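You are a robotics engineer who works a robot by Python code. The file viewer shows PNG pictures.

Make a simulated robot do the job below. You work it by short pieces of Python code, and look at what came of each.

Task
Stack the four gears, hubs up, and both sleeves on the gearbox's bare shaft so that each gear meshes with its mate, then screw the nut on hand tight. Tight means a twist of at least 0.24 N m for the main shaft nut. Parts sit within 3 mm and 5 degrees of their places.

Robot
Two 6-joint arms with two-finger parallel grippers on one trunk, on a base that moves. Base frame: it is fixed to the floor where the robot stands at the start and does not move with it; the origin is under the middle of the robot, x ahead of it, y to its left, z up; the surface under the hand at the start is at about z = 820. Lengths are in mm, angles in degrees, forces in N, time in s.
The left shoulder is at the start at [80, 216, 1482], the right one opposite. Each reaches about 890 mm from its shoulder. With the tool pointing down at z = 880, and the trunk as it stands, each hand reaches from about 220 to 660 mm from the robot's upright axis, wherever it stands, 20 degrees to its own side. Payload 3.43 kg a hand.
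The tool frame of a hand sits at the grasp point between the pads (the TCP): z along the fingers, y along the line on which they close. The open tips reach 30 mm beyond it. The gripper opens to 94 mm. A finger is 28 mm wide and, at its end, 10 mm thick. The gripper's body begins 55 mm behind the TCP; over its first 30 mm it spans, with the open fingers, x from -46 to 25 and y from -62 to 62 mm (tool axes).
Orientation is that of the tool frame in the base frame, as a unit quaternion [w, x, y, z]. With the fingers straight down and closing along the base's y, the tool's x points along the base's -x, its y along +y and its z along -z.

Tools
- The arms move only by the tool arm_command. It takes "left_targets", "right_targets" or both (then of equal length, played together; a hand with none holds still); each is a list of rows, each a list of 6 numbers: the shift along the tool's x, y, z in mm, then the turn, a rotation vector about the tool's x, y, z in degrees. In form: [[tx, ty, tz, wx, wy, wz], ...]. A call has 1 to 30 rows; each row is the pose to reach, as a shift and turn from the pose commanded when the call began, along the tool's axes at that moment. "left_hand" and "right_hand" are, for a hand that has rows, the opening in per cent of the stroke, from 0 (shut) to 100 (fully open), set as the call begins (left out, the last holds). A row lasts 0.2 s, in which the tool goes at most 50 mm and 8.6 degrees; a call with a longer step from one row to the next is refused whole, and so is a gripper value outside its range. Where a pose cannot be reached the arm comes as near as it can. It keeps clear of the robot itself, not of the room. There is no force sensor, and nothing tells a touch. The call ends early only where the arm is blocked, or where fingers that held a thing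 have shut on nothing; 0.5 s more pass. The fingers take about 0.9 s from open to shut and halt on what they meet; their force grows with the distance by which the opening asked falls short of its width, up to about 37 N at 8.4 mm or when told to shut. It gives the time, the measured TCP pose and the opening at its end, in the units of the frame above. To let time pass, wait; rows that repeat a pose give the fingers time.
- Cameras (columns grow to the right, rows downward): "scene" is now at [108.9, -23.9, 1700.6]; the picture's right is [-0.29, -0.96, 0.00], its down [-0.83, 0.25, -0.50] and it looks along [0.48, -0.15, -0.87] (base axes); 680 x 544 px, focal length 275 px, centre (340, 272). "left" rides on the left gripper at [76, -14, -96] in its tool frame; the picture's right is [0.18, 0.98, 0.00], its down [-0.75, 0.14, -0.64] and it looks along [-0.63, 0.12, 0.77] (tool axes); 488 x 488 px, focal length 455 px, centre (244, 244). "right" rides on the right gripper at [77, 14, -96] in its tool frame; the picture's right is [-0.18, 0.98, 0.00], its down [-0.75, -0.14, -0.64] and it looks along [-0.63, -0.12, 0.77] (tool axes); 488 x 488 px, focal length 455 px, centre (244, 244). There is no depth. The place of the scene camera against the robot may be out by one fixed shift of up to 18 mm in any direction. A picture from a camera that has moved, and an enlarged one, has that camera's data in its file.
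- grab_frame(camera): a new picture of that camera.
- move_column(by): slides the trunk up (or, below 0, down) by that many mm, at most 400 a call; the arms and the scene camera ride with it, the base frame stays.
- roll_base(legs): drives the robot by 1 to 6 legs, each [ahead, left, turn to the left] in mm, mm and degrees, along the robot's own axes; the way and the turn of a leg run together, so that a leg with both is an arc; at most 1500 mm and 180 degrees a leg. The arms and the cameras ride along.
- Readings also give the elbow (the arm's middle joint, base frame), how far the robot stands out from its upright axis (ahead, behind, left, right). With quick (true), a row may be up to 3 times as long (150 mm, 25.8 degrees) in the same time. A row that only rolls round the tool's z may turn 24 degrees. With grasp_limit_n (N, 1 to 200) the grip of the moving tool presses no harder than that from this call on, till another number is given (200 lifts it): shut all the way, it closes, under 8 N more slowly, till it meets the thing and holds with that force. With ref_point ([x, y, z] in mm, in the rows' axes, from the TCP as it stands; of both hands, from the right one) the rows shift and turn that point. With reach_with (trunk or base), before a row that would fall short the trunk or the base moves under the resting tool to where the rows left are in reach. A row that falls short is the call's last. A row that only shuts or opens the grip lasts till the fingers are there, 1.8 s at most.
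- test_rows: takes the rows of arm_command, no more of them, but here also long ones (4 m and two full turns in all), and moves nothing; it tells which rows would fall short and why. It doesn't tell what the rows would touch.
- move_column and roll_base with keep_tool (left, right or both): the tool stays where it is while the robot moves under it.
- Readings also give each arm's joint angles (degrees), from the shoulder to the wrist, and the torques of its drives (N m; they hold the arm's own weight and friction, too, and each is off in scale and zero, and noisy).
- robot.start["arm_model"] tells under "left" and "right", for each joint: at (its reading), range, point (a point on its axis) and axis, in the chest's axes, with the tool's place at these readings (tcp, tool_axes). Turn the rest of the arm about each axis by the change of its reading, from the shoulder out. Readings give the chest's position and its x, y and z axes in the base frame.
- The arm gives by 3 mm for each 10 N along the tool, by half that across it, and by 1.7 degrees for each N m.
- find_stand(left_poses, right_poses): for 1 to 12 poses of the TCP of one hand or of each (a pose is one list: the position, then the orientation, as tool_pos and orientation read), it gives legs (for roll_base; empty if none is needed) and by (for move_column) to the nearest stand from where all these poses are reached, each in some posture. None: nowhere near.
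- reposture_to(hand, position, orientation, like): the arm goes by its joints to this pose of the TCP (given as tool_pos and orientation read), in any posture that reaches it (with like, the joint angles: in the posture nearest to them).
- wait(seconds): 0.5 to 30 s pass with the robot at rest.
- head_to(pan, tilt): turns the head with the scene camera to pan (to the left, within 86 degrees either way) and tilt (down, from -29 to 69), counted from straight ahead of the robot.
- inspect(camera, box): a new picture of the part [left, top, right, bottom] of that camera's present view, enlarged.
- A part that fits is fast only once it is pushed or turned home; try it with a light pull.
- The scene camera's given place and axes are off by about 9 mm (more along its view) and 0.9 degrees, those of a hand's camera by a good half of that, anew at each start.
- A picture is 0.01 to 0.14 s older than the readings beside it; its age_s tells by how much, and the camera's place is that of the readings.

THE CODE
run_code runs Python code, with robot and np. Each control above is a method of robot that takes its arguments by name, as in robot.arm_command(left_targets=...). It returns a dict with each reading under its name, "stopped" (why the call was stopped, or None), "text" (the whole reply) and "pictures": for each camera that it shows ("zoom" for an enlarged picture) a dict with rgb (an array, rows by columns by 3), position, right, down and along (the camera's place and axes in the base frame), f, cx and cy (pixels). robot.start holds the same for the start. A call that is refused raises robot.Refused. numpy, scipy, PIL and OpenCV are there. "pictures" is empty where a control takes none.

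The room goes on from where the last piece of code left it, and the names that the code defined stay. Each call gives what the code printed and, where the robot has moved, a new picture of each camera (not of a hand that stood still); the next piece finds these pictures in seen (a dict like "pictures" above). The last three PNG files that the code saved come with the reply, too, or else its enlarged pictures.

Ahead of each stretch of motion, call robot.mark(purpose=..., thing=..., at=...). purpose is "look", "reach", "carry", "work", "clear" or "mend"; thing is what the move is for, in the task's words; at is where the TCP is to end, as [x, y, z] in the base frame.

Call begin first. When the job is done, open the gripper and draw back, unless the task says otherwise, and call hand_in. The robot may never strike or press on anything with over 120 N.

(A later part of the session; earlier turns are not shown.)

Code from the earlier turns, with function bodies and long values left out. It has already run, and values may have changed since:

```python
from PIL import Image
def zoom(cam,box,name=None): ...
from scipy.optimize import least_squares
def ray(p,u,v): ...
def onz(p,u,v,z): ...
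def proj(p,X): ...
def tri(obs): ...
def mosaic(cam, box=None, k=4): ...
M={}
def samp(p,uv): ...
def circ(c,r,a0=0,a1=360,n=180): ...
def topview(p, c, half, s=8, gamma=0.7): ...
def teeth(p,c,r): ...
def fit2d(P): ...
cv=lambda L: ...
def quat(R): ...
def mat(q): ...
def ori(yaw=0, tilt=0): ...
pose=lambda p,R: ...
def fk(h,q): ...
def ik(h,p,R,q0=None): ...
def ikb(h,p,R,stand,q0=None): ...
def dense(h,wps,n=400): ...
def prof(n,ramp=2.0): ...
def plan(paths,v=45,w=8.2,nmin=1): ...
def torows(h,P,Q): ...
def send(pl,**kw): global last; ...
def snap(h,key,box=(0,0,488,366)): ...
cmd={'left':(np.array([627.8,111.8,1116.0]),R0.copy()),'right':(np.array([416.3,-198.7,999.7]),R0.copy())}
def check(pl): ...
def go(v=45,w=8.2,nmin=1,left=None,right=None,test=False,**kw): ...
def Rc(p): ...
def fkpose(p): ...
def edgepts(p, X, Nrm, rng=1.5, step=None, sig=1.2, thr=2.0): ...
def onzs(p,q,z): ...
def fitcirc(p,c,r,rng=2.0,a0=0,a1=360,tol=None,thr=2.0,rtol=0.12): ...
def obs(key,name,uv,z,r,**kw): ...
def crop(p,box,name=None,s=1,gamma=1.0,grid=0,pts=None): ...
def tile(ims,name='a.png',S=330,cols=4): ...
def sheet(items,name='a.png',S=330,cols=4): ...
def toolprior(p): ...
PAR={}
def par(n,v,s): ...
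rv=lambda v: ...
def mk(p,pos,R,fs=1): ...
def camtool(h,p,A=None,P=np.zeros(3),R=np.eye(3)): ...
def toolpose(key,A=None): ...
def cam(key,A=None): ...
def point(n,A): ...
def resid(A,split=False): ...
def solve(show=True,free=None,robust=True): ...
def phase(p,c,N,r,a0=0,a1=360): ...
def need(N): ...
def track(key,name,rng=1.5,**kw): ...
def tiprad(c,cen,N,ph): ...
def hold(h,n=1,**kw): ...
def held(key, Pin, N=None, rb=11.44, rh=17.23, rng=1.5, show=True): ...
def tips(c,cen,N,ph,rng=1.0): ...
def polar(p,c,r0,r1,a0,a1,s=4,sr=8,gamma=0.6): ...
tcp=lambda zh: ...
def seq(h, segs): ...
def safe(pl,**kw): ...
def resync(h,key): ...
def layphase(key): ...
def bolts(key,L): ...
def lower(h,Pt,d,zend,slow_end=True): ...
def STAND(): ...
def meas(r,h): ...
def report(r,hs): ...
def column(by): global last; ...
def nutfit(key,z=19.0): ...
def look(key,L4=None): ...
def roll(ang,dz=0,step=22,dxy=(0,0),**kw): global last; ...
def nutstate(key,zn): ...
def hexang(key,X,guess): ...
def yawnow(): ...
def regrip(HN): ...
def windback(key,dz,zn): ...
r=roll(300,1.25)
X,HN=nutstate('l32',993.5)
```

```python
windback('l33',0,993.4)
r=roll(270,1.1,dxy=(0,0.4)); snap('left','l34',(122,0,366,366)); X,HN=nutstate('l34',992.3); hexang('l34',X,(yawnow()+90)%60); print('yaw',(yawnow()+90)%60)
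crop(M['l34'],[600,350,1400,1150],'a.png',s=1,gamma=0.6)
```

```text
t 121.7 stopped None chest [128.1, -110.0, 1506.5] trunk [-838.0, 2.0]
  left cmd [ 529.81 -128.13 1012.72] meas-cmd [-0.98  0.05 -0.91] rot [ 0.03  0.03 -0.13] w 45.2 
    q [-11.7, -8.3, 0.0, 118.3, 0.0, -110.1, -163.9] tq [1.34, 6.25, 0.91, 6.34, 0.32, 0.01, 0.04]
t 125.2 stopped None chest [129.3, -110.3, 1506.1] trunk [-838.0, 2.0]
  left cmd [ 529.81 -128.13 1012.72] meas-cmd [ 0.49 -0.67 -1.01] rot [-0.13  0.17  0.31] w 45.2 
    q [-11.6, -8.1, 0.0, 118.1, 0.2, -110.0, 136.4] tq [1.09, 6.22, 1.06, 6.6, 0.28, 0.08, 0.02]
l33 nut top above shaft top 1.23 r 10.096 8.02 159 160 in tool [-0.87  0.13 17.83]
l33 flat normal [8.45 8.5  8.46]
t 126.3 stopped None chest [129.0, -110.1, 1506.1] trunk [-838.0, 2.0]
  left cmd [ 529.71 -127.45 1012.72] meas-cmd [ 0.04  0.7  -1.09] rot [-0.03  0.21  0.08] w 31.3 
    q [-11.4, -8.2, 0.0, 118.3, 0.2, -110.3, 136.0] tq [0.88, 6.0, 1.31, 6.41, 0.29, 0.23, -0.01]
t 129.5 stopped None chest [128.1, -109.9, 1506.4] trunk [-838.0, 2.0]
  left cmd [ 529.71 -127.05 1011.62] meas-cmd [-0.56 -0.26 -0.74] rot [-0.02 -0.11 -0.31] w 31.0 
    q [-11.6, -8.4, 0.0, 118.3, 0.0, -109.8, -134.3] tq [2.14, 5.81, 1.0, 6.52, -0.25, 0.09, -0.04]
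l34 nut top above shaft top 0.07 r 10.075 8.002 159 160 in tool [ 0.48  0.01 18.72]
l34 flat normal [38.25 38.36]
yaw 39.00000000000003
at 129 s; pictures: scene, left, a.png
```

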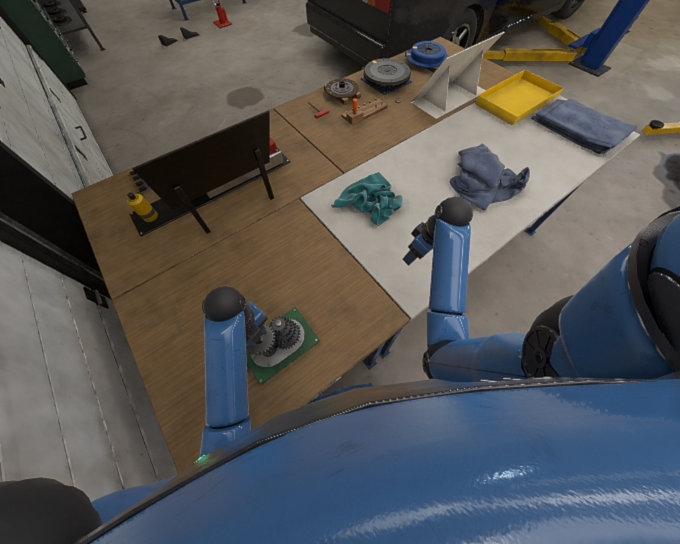

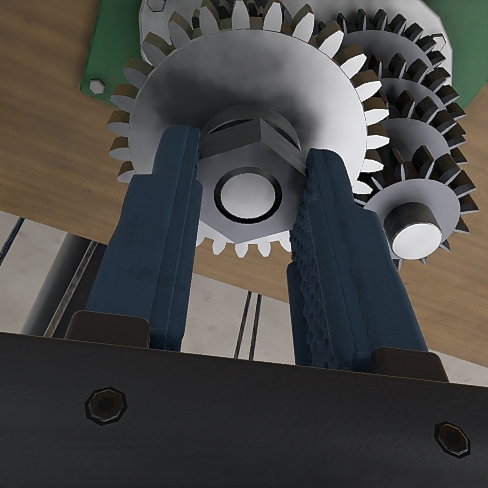

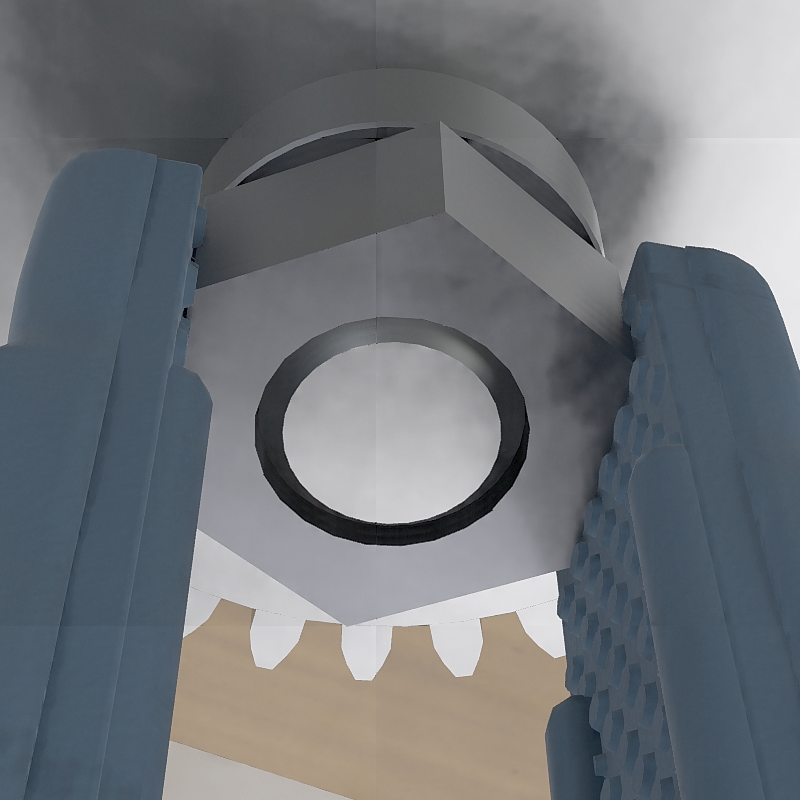

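```python
r=roll(32,0.13,step=9); snap('left','l35',(122,0,366,366)); X,HN=nutstate('l35',992.2); hexang('l35',X,(yawnow()+90)%60); print('yaw',(yawnow()+90)%60)
crop(M['l35'],[600,350,1400,1150],'a.png',s=1,gamma=0.6)
```

```text
t 130.7 stopped None chest [128.3, -110.1, 1506.4] trunk [-838.0, 2.0]
  left cmd [ 529.71 -127.05 1011.49] meas-cmd [-0.35 -0.14 -0.72] rot [-0.13 -0.07 -0.08] w 31.0 
    q [-11.5, -8.4, 0.0, 118.3, 0.1, -109.8, -166.1] tq [1.54, 5.17, 0.8, 6.54, -0.48, 0.17, 0.02]
l35 nut top above shaft top -0.06 r 10.085 8.004 147 160 in tool [ 0.44  0.03 18.77]
l35 flat normal [6.53 6.61]
yaw 7.000000000000057
at 131 s; pictures: scene, left, a.png
```

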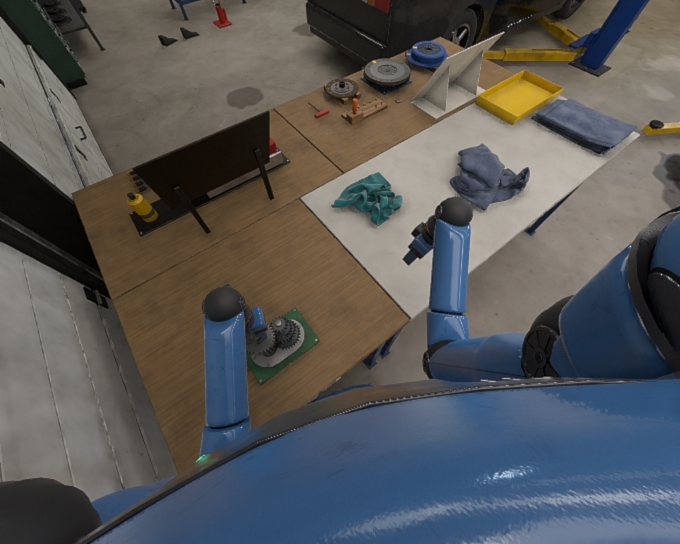

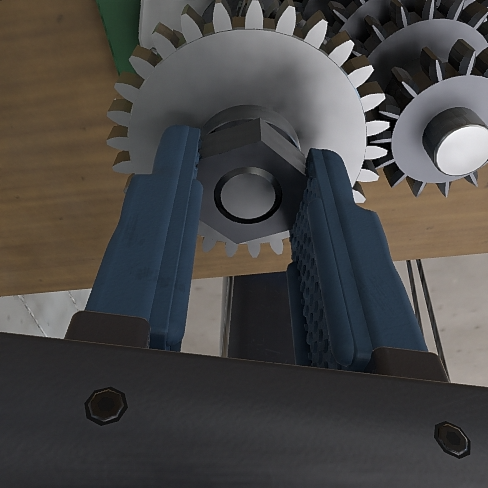

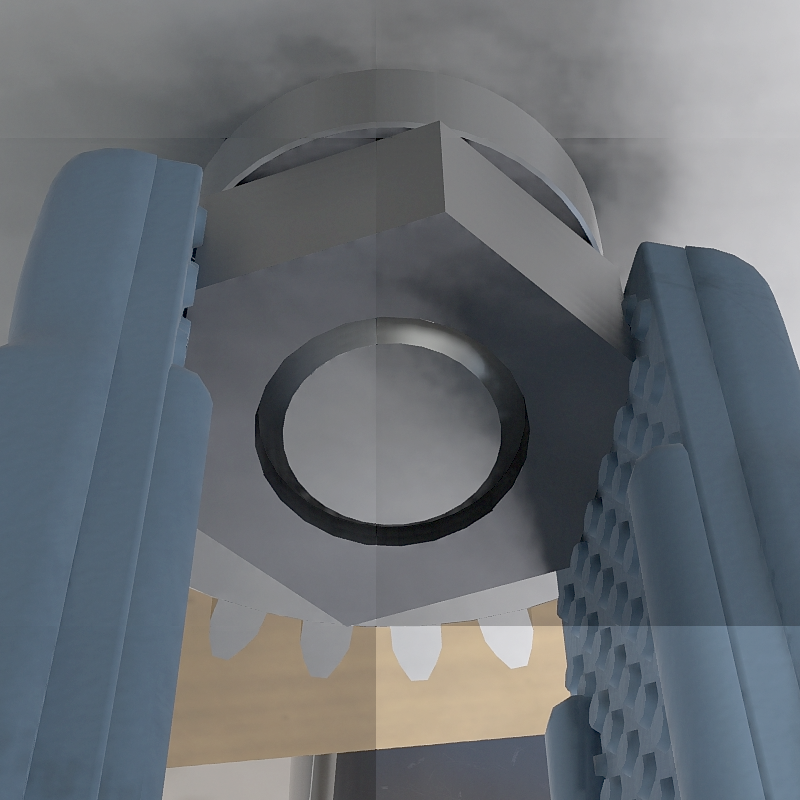

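```python
rowsA=[];rowsB=[]
for key,zn in (('l31',994.7),('l32',993.5),('l33',993.5),('l34',992.3),('l35',992.2)):
    c=cam(key); Pt,Rt=toolpose(key); yaw=np.degrees(np.arctan2(-Rt[1,0],-Rt[0,0]))
    X,_=nutstate(key,zn); a=hexang(key,X,(yaw+90)%60)
    h=fitcirc(c,[*X[:2],977.8],17.15,rng=0.5,a0=yaw+130,a1=yaw+230,thr=1,rtol=0.02,tol=0.04)
    P=onzs(c,h['q'],977.8); s=least_squares(lambda v:np.linalg.norm(P[:,:2]-v,axis=1)-17.2,X[:2]).x
    k=(s-c['position'][:2])/(977.8-c['position'][2]); print('  hub centre rel',(s-X[:2]).round(2),'r',round(h['r'],2),h['n'],'coaxial z',round(977.8-((s-X[:2])@k)/(k@k),2))
    rowsA+=[[1,0,-k[0]],[0,1,-k[1]]]; rowsB+=list(s-X[:2])
    hs=[]
    for off in (150,210):
        an=np.radians(a+60*round((yaw+off-a)/60)); nv=np.array([np.cos(an),np.sin(an),0]); tv=np.array([-nv[1],nv[0],0]); ss=np.linspace(-4,4,20)
        q,ok=edgepts(c,X+16*nv+ss[:,None]*tv-[0,0,14],np.tile(nv,(20,1)),0.5,thr=0.8)
        zz=[]
        for uv in q[ok]:
            o,d=ray(c,*uv); zz.append((o+d*(16-(o-X)@nv)/(d@nv))[2])
        hs.append(round(X[2]-np.median(zz),2))
    print('  nut height',hs)
print(np.linalg.lstsq(np.array(rowsA),np.array(rowsB),rcond=None)[0]+[0,0,977.8],PAR['ztop'])
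```

```text
l31 nut top above shaft top 2.48 r 10.088 8.015 160 160 in tool [-0.27  0.08 18.79]
l31 flat normal [8.72 8.78 8.63]
  hub centre rel [ 0.27 -0.11] r 17.19 152 coaxial z 977.48
  nut height [np.float64(14.27), np.float64(14.23)]
l32 nut top above shaft top 1.21 r 10.12 8.041 155 160 in tool [-0.65  0.06 19.  ]
l32 flat normal [8.84]
  hub centre rel [ 0.39 -0.06] r 17.18 140 coaxial z 977.15
  nut height [np.float64(14.46), np.float64(14.37)]
l33 nut top above shaft top 1.23 r 10.096 8.02 159 160 in tool [-0.87  0.13 17.83]
l33 flat normal [8.45 8.52 8.55]
  hub centre rel [ 0.28 -0.14] r 17.18 149 coaxial z 977.42
  nut height [np.float64(14.36), np.float64(14.29)]
l34 nut top above shaft top 0.07 r 10.075 8.002 159 160 in tool [ 0.48  0.01 18.72]
l34 flat normal [38.27 38.35]
  hub centre rel [ 0.27 -0.02] r 17.12 137 coaxial z 977.39
  nut height [np.float64(14.19), np.float64(14.16)]
l35 nut top above shaft top -0.05 r 10.086 8.004 147 160 in tool [ 0.44  0.03 18.77]
l35 flat normal [6.54 6.6 ]
  hub centre rel [ 0.29 -0.05] r 17.14 133 coaxial z 977.31
  nut height [np.float64(14.22), np.float64(14.14)]
[  0.241  -0.043 977.666] [992.253]
at 131 s; pictures: none, as the robot has not moved
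```

```python
hold('left',left_hand=48); roll(-240,0,step=23.5,dxy=(0,-0.3))
snap('left','l36',(122,0,366,366)); X,HN=nutstate('l36',992.2); a=hexang('l36',X,(yawnow()+90)%60)
assert abs(a-(yawnow()+90)%60)<3 and np.abs(HN[:2]).max()<2
r=regrip(HN*0.7)
r=roll(110,0.45,step=18); snap('left','l37',(122,0,366,366)); X,HN=nutstate('l37',991.8); hexang('l37',X,(yawnow()+90)%60); print('yaw',(yawnow()+90)%60)
crop(M['l37'],[600,350,1400,1150],'a.png',s=1,gamma=0.6)
```

```text
t 131.5 stopped None chest [129.8, -109.0, 1506.3] trunk [-838.0, 2.0]
  left cmd [ 529.71 -127.05 1011.49] meas-cmd [ 0.81  1.01 -1.09] rot [0.03 0.17 0.03] w 44.9 
    q [-11.3, -8.3, 0.0, 118.1, 0.1, -110.0, -166.2] tq [0.5, 6.16, 0.66, 5.95, 0.23, -0.02, 0.02]
t 134.3 stopped None chest [129.3, -109.3, 1506.3] trunk [-838.0, 2.0]
  left cmd [ 529.71 -127.35 1011.49] meas-cmd [ 1.17  0.61 -1.68] rot [0.09 0.32 0.31] w 44.9 
    q [-11.4, -8.1, 0.0, 117.9, 0.2, -110.1, 74.2] tq [1.05, 6.39, 1.21, 6.3, 0.29, 0.09, 0.0]
l36 nut top above shaft top -0.06 r 10.078 7.992 157 160 in tool [ 0.68 -0.42 17.58]
l36 flat normal [6.43 6.43 6.39 6.38 6.39]
t 136.0 stopped None chest [129.4, -109.2, 1506.2] trunk [-838.0, 2.0]
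  left cmd [ 529.4  -127.58 1011.49] meas-cmd [ 0.79  0.13 -1.73] rot [ 0.07  0.38 -0.02] w 31.2 
    q [-11.6, -8.1, 0.0, 117.9, 0.2, -110.1, 74.1] tq [0.64, 6.9, 0.74, 7.25, 0.18, 0.36, -0.05]
t 138.0 stopped None chest [129.4, -109.5, 1506.2] trunk [-838.0, 2.0]
  left cmd [ 529.4  -127.58 1011.04] meas-cmd [ 0.53  0.7  -2.  ] rot [0.36 0.06 0.02] w 31.2 
    q [-11.8, -8.3, 0.0, 117.9, -0.3, -109.9, -35.8] tq [0.81, 8.7, 1.47, 8.46, 0.13, 0.03, 0.01]
l37 nut top above shaft top -0.52 r 10.04 7.962 152 160 in tool [ 0.01 -0.03 17.44]
l37 flat normal [16.82 16.77 16.79]
yaw 17.000000000000043
at 138 s; pictures: scene, left, a.png
```

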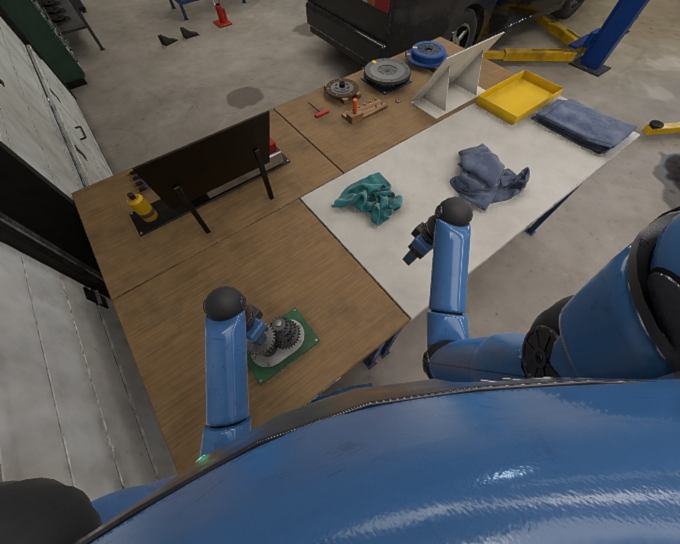

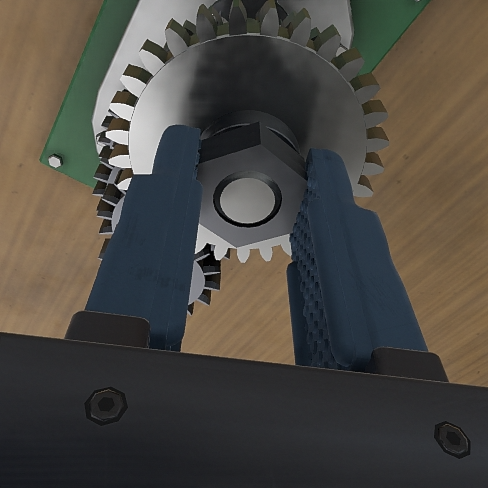

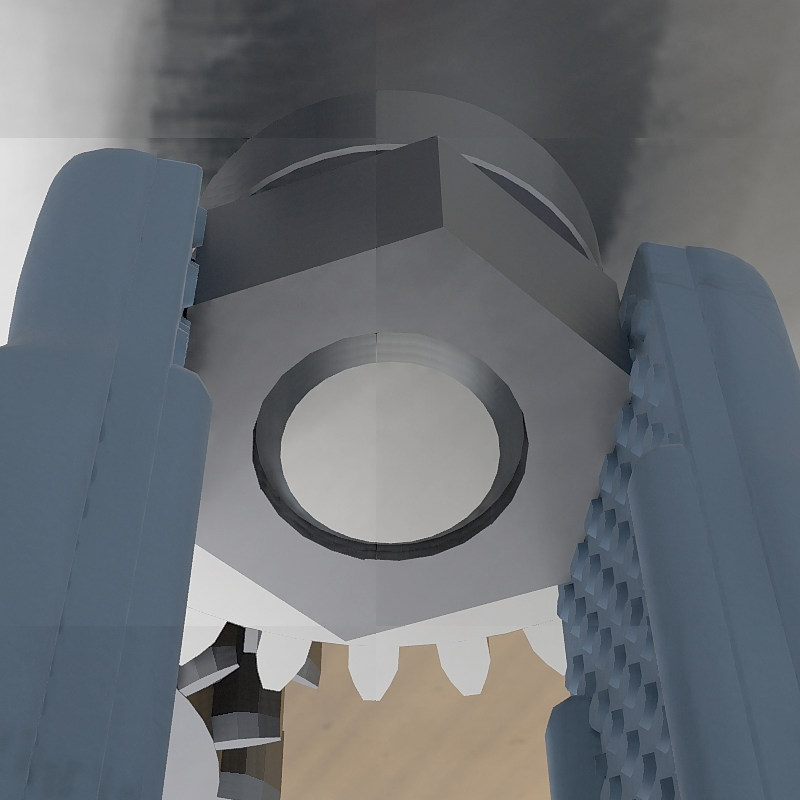

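```python
key='l37'; c=cam(key); Pt,Rt=toolpose(key); yaw=np.degrees(np.arctan2(-Rt[1,0],-Rt[0,0]))
cc,rr,_=tips(c,[*X[:2],967.5],29,need(29)); k1=(cc-c['position'][:2])/(967.5-c['position'][2]); e1=cc-X[:2]
X2,_=nutstate('l35',992.2); c2=cam('l35'); cc2,rr2,_=tips(c2,[*X2[:2],967.5],29,need(29)); k2=(cc2-c2['position'][:2])/(967.5-c2['position'][2]); e2=cc2-X2[:2]
print('gear face z',967.5-((e1-e2)@(k1-k2))/((k1-k2)@(k1-k2)))
r=roll(40,0.17,step=10); snap('left','l38',(122,0,366,366)); X,HN=nutstate('l38',991.6); hexang('l38',X,(yawnow()+90)%60); print('yaw',(yawnow()+90)%60)
crop(M['l38'],[600,350,1400,1150],'a.png',s=1,gamma=0.6)
```

```text
tips [ 530.24 -125.07] 46.138 5
l35 nut top above shaft top -0.05 r 10.082 8.004 147 160 in tool [ 0.44  0.02 18.76]
tips [ 530.09 -127.26] 46.526 11
gear face z 966.7717687825984
t 139.4 stopped None chest [129.8, -108.9, 1506.2] trunk [-838.0, 2.0]
  left cmd [ 529.4  -127.58 1010.87] meas-cmd [ 0.19  0.09 -1.53] rot [ 0.18 -0.18  0.43] w 31.1 
    q [-11.9, -8.4, 0.0, 118.1, -0.3, -109.6, -75.3] tq [0.19, 8.48, 0.95, 8.18, 0.83, -0.07, -0.11]
l38 nut top above shaft top -0.69 r 10.044 7.964 152 160 in tool [ 0.06 -0.04 17.38]
l38 flat normal [37.2  37.21 37.25]
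yaw 37.00000000000004
at 139 s; pictures: scene, left, a.png
```

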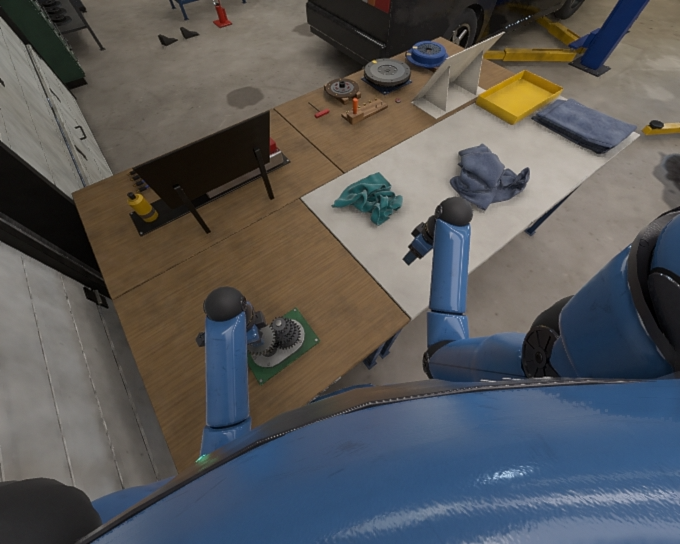

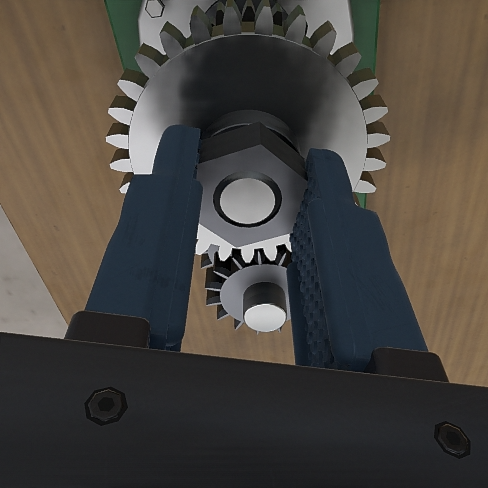

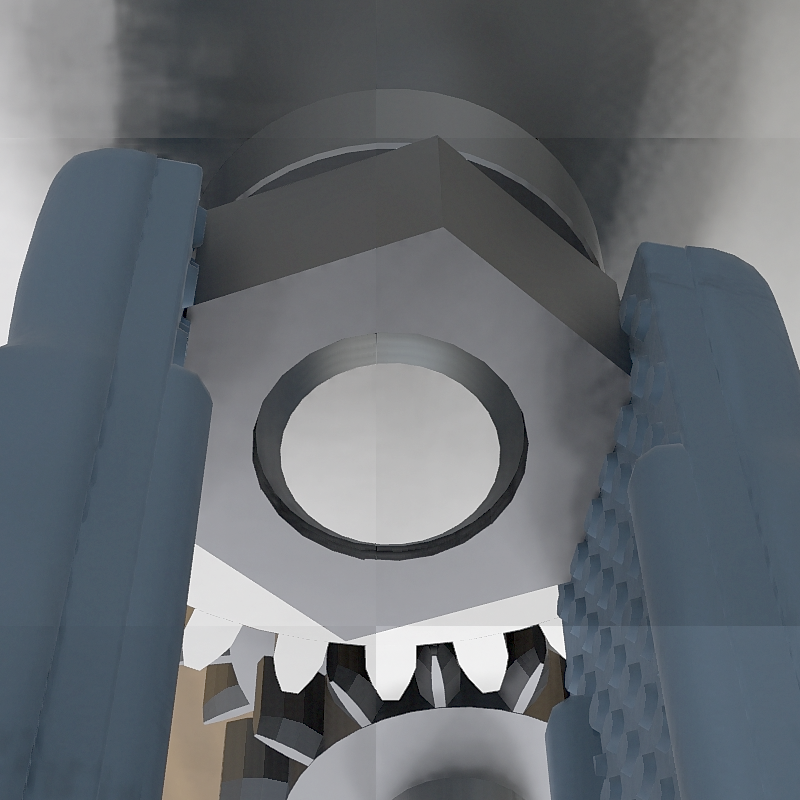

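```python
r=roll(45,0.19,step=11); snap('left','l39',(122,0,366,366)); X,HN=nutstate('l39',991.4); hexang('l39',X,(yawnow()+90)%60); print('yaw',(yawnow()+90)%60)
crop(M['l39'],[600,350,1400,1150],'a.png',s=1,gamma=0.6)
```

```text
t 141.5 stopped None chest [129.8, -109.5, 1506.2] trunk [-838.0, 2.0]
  left cmd [ 529.4  -127.58 1010.68] meas-cmd [ 0.36 -0.12 -1.42] rot [0.11 0.09 0.92] w 31.4 
    q [-11.7, -8.3, 0.0, 118.0, -0.1, -109.8, -120.0] tq [0.21, 9.47, 1.15, 8.98, -0.13, 0.02, -0.49]
l39 nut top above shaft top -0.86 r 10.079 7.989 155 160 in tool [-0.17 -0.04 17.87]
l39 flat normal [53.86 53.87]
yaw 52.0
at 142 s; pictures: scene, left, a.png
```

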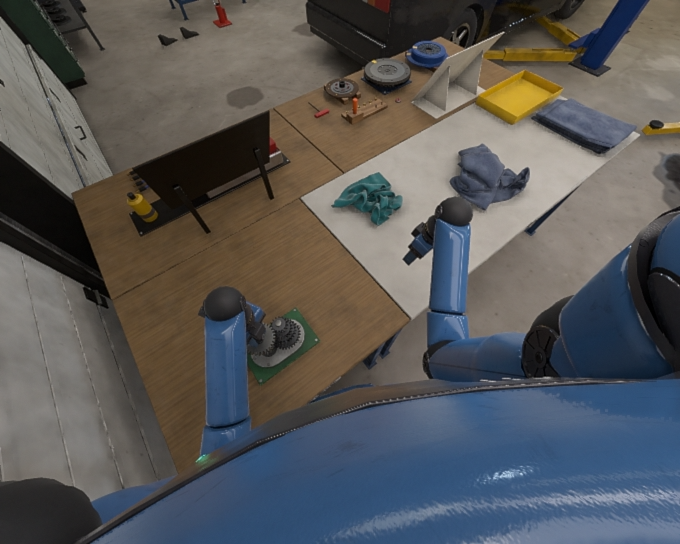

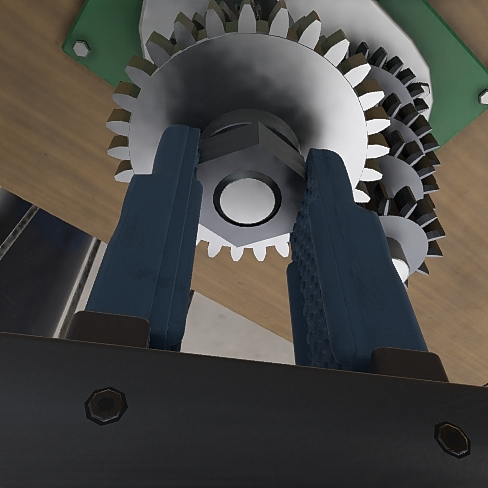

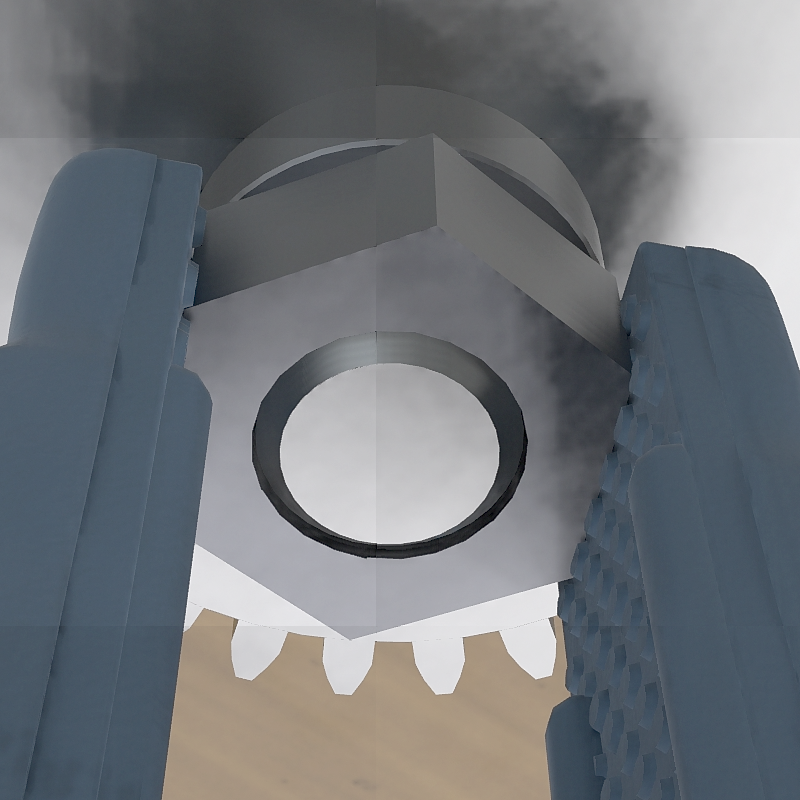

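```python
r=roll(3,0.4,step=2); snap('left','l40',(122,0,366,366)); X,HN=nutstate('l40',991.4); hexang('l40',X,(yawnow()+92.5)%60); print('yaw',(yawnow()+90)%60)
crop(M['l40'],[600,350,1400,1150],'a.png',s=0.7,gamma=0.6)
```

```text
t 142.2 stopped None chest [130.2, -108.9, 1506.2] trunk [-838.0, 2.0]
  left cmd [ 529.4  -127.58 1010.28] meas-cmd [ 0.53 -0.11 -1.03] rot [0.21 0.03 1.4 ] w 31.4 
    q [-11.8, -8.2, 0.0, 117.9, -0.1, -109.9, -122.4] tq [-0.51, 8.3, 1.07, 9.67, 0.67, 0.35, -0.82]
l40 nut top above shaft top -0.86 r 10.083 7.998 153 160 in tool [-0.25 -0.04 17.99]
l40 flat normal [51.37 51.43]
yaw 49.00000000000003
at 142 s; pictures: scene, a.png
```

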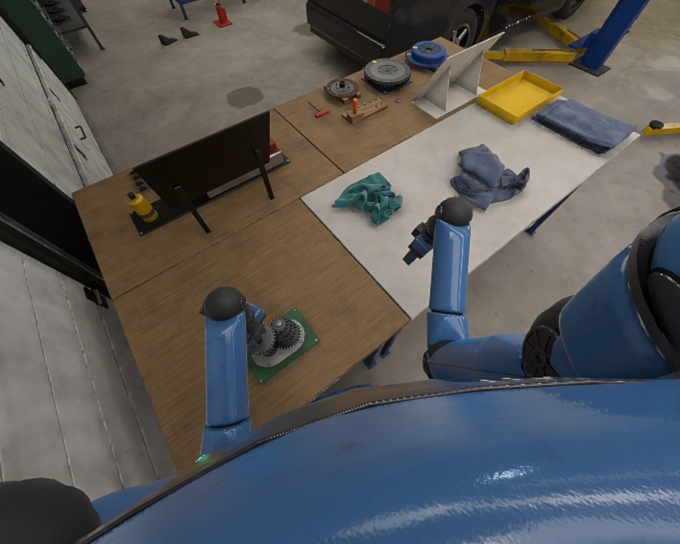

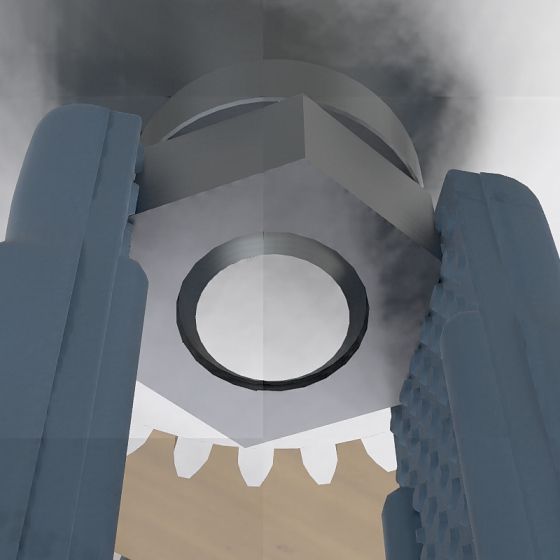

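```python
robot.mark(purpose='clear',thing='nut',at=[668,-47,1040])
r=hold('left',left_hand=65)
snap('left','l41',(122,0,366,366)); X,HN=nutstate('l41',991.4); hexang('l41',X,51.5)
p0,Rl=cmd['left']
r=go(left=[(np.r_[p0[:2],1027],Rl),([550,-115,1033],Rl),([668,-47,1040],Rl)],v=35,left_hand=100)
snap('left','l42'); c=cam('l42')
im=crop(M['l42'],[200,0,1752,1400],s=0.75,gamma=0.6); Image.fromarray(im[::-1,::-1]).save('a.png')
z=zoom('scene',[235,300,330,376]); crop(z,[0,0,680,544],'b.png',s=1.4,gamma=0.6)
```

```text
t 143.5 stopped None chest [128.1, -110.1, 1505.8] trunk [-838.0, 2.0]
  left cmd [ 529.4  -127.58 1010.28] meas-cmd [-1.   -0.73 -0.44] rot [ 0.26  0.13 -0.18] w 61.5 
    q [-11.8, -8.2, 0.0, 117.9, -0.1, -109.9, -123.9] tq [0.91, 5.94, 0.97, 6.81, 0.19, 0.06, -0.07]
l41 nut top above shaft top -0.87 r 10.134 8.034 153 160 in tool [ 0.52 -0.08 18.8 ]
l41 flat normal [51.28 51.36 51.34 51.32 51.35]
t 145.5 stopped None chest [128.2, -110.1, 1505.8] trunk [-838.0, 2.0]
  left cmd [ 668.  -47. 1040.] meas-cmd [ 0.39  0.91 -2.2 ] rot [ 0.29  0.2  -0.21] w 94.1 
    q [10.9, 7.2, 0.0, 106.1, -0.2, -113.6, -146.7] tq [0.16, 10.28, 1.05, 6.95, 0.15, 0.1, 0.01]
at 146 s; pictures: scene, left, a.png, b.png
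```

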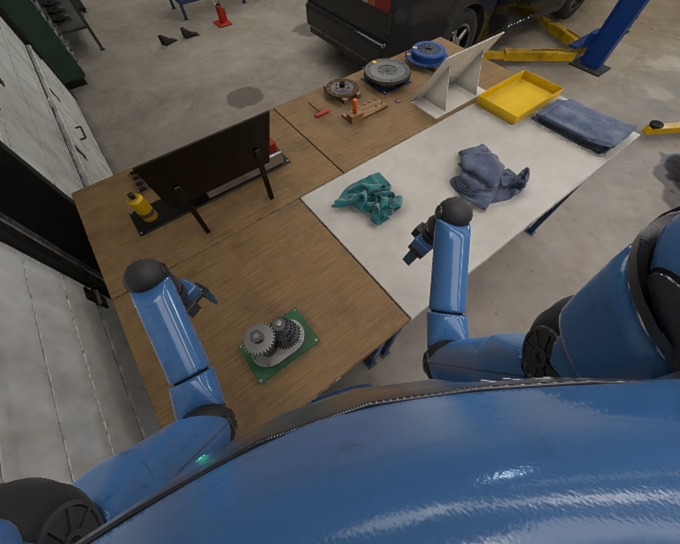

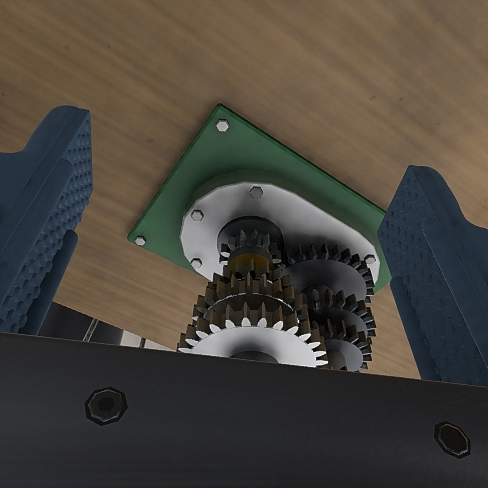

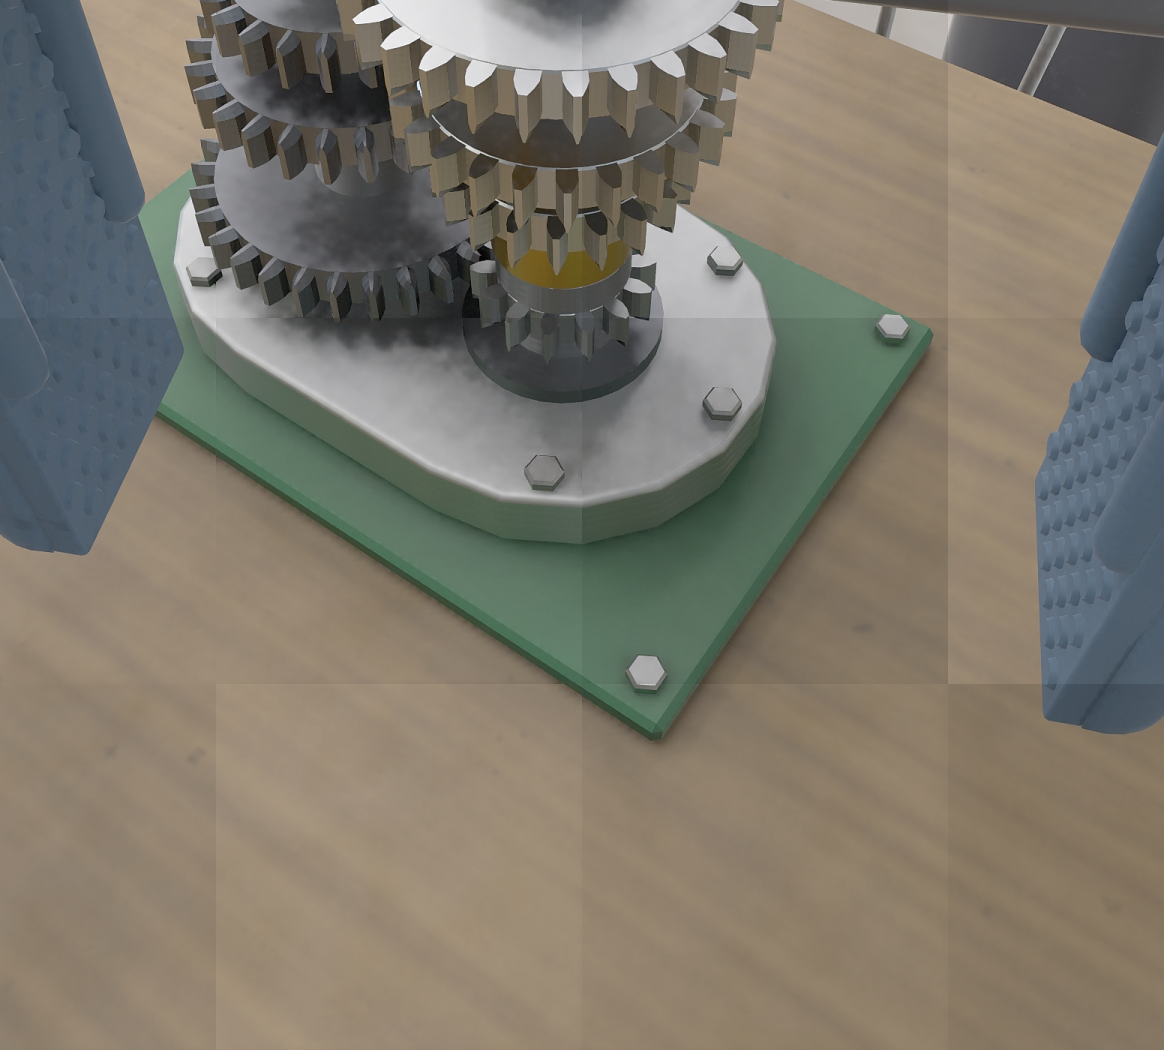

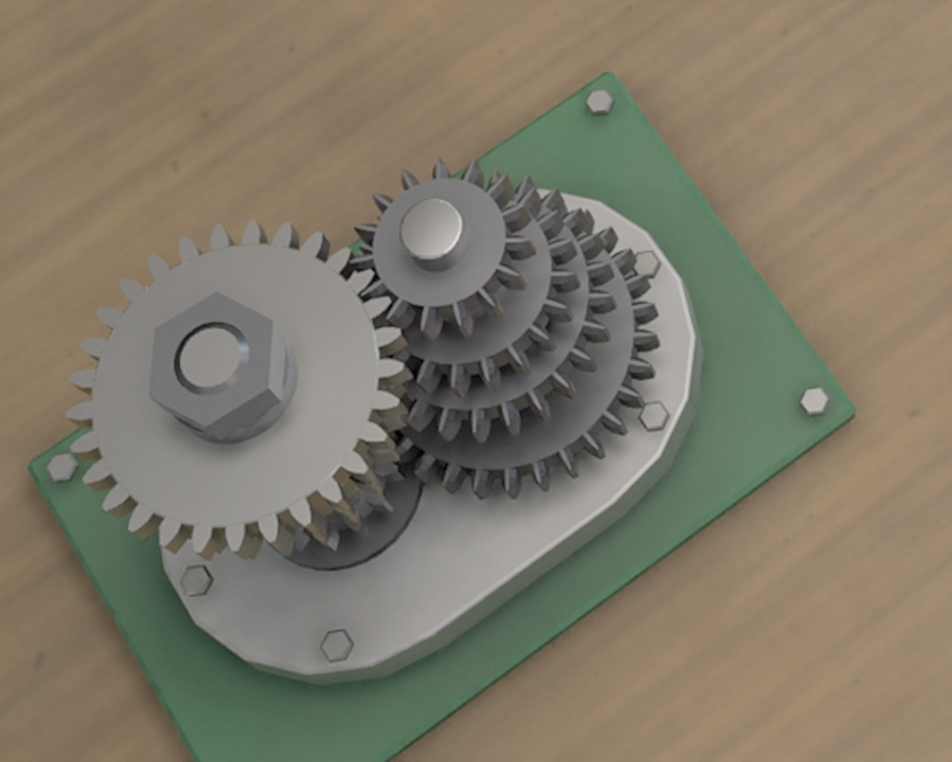

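Request:
hand_in()

```text
Handed in.
```

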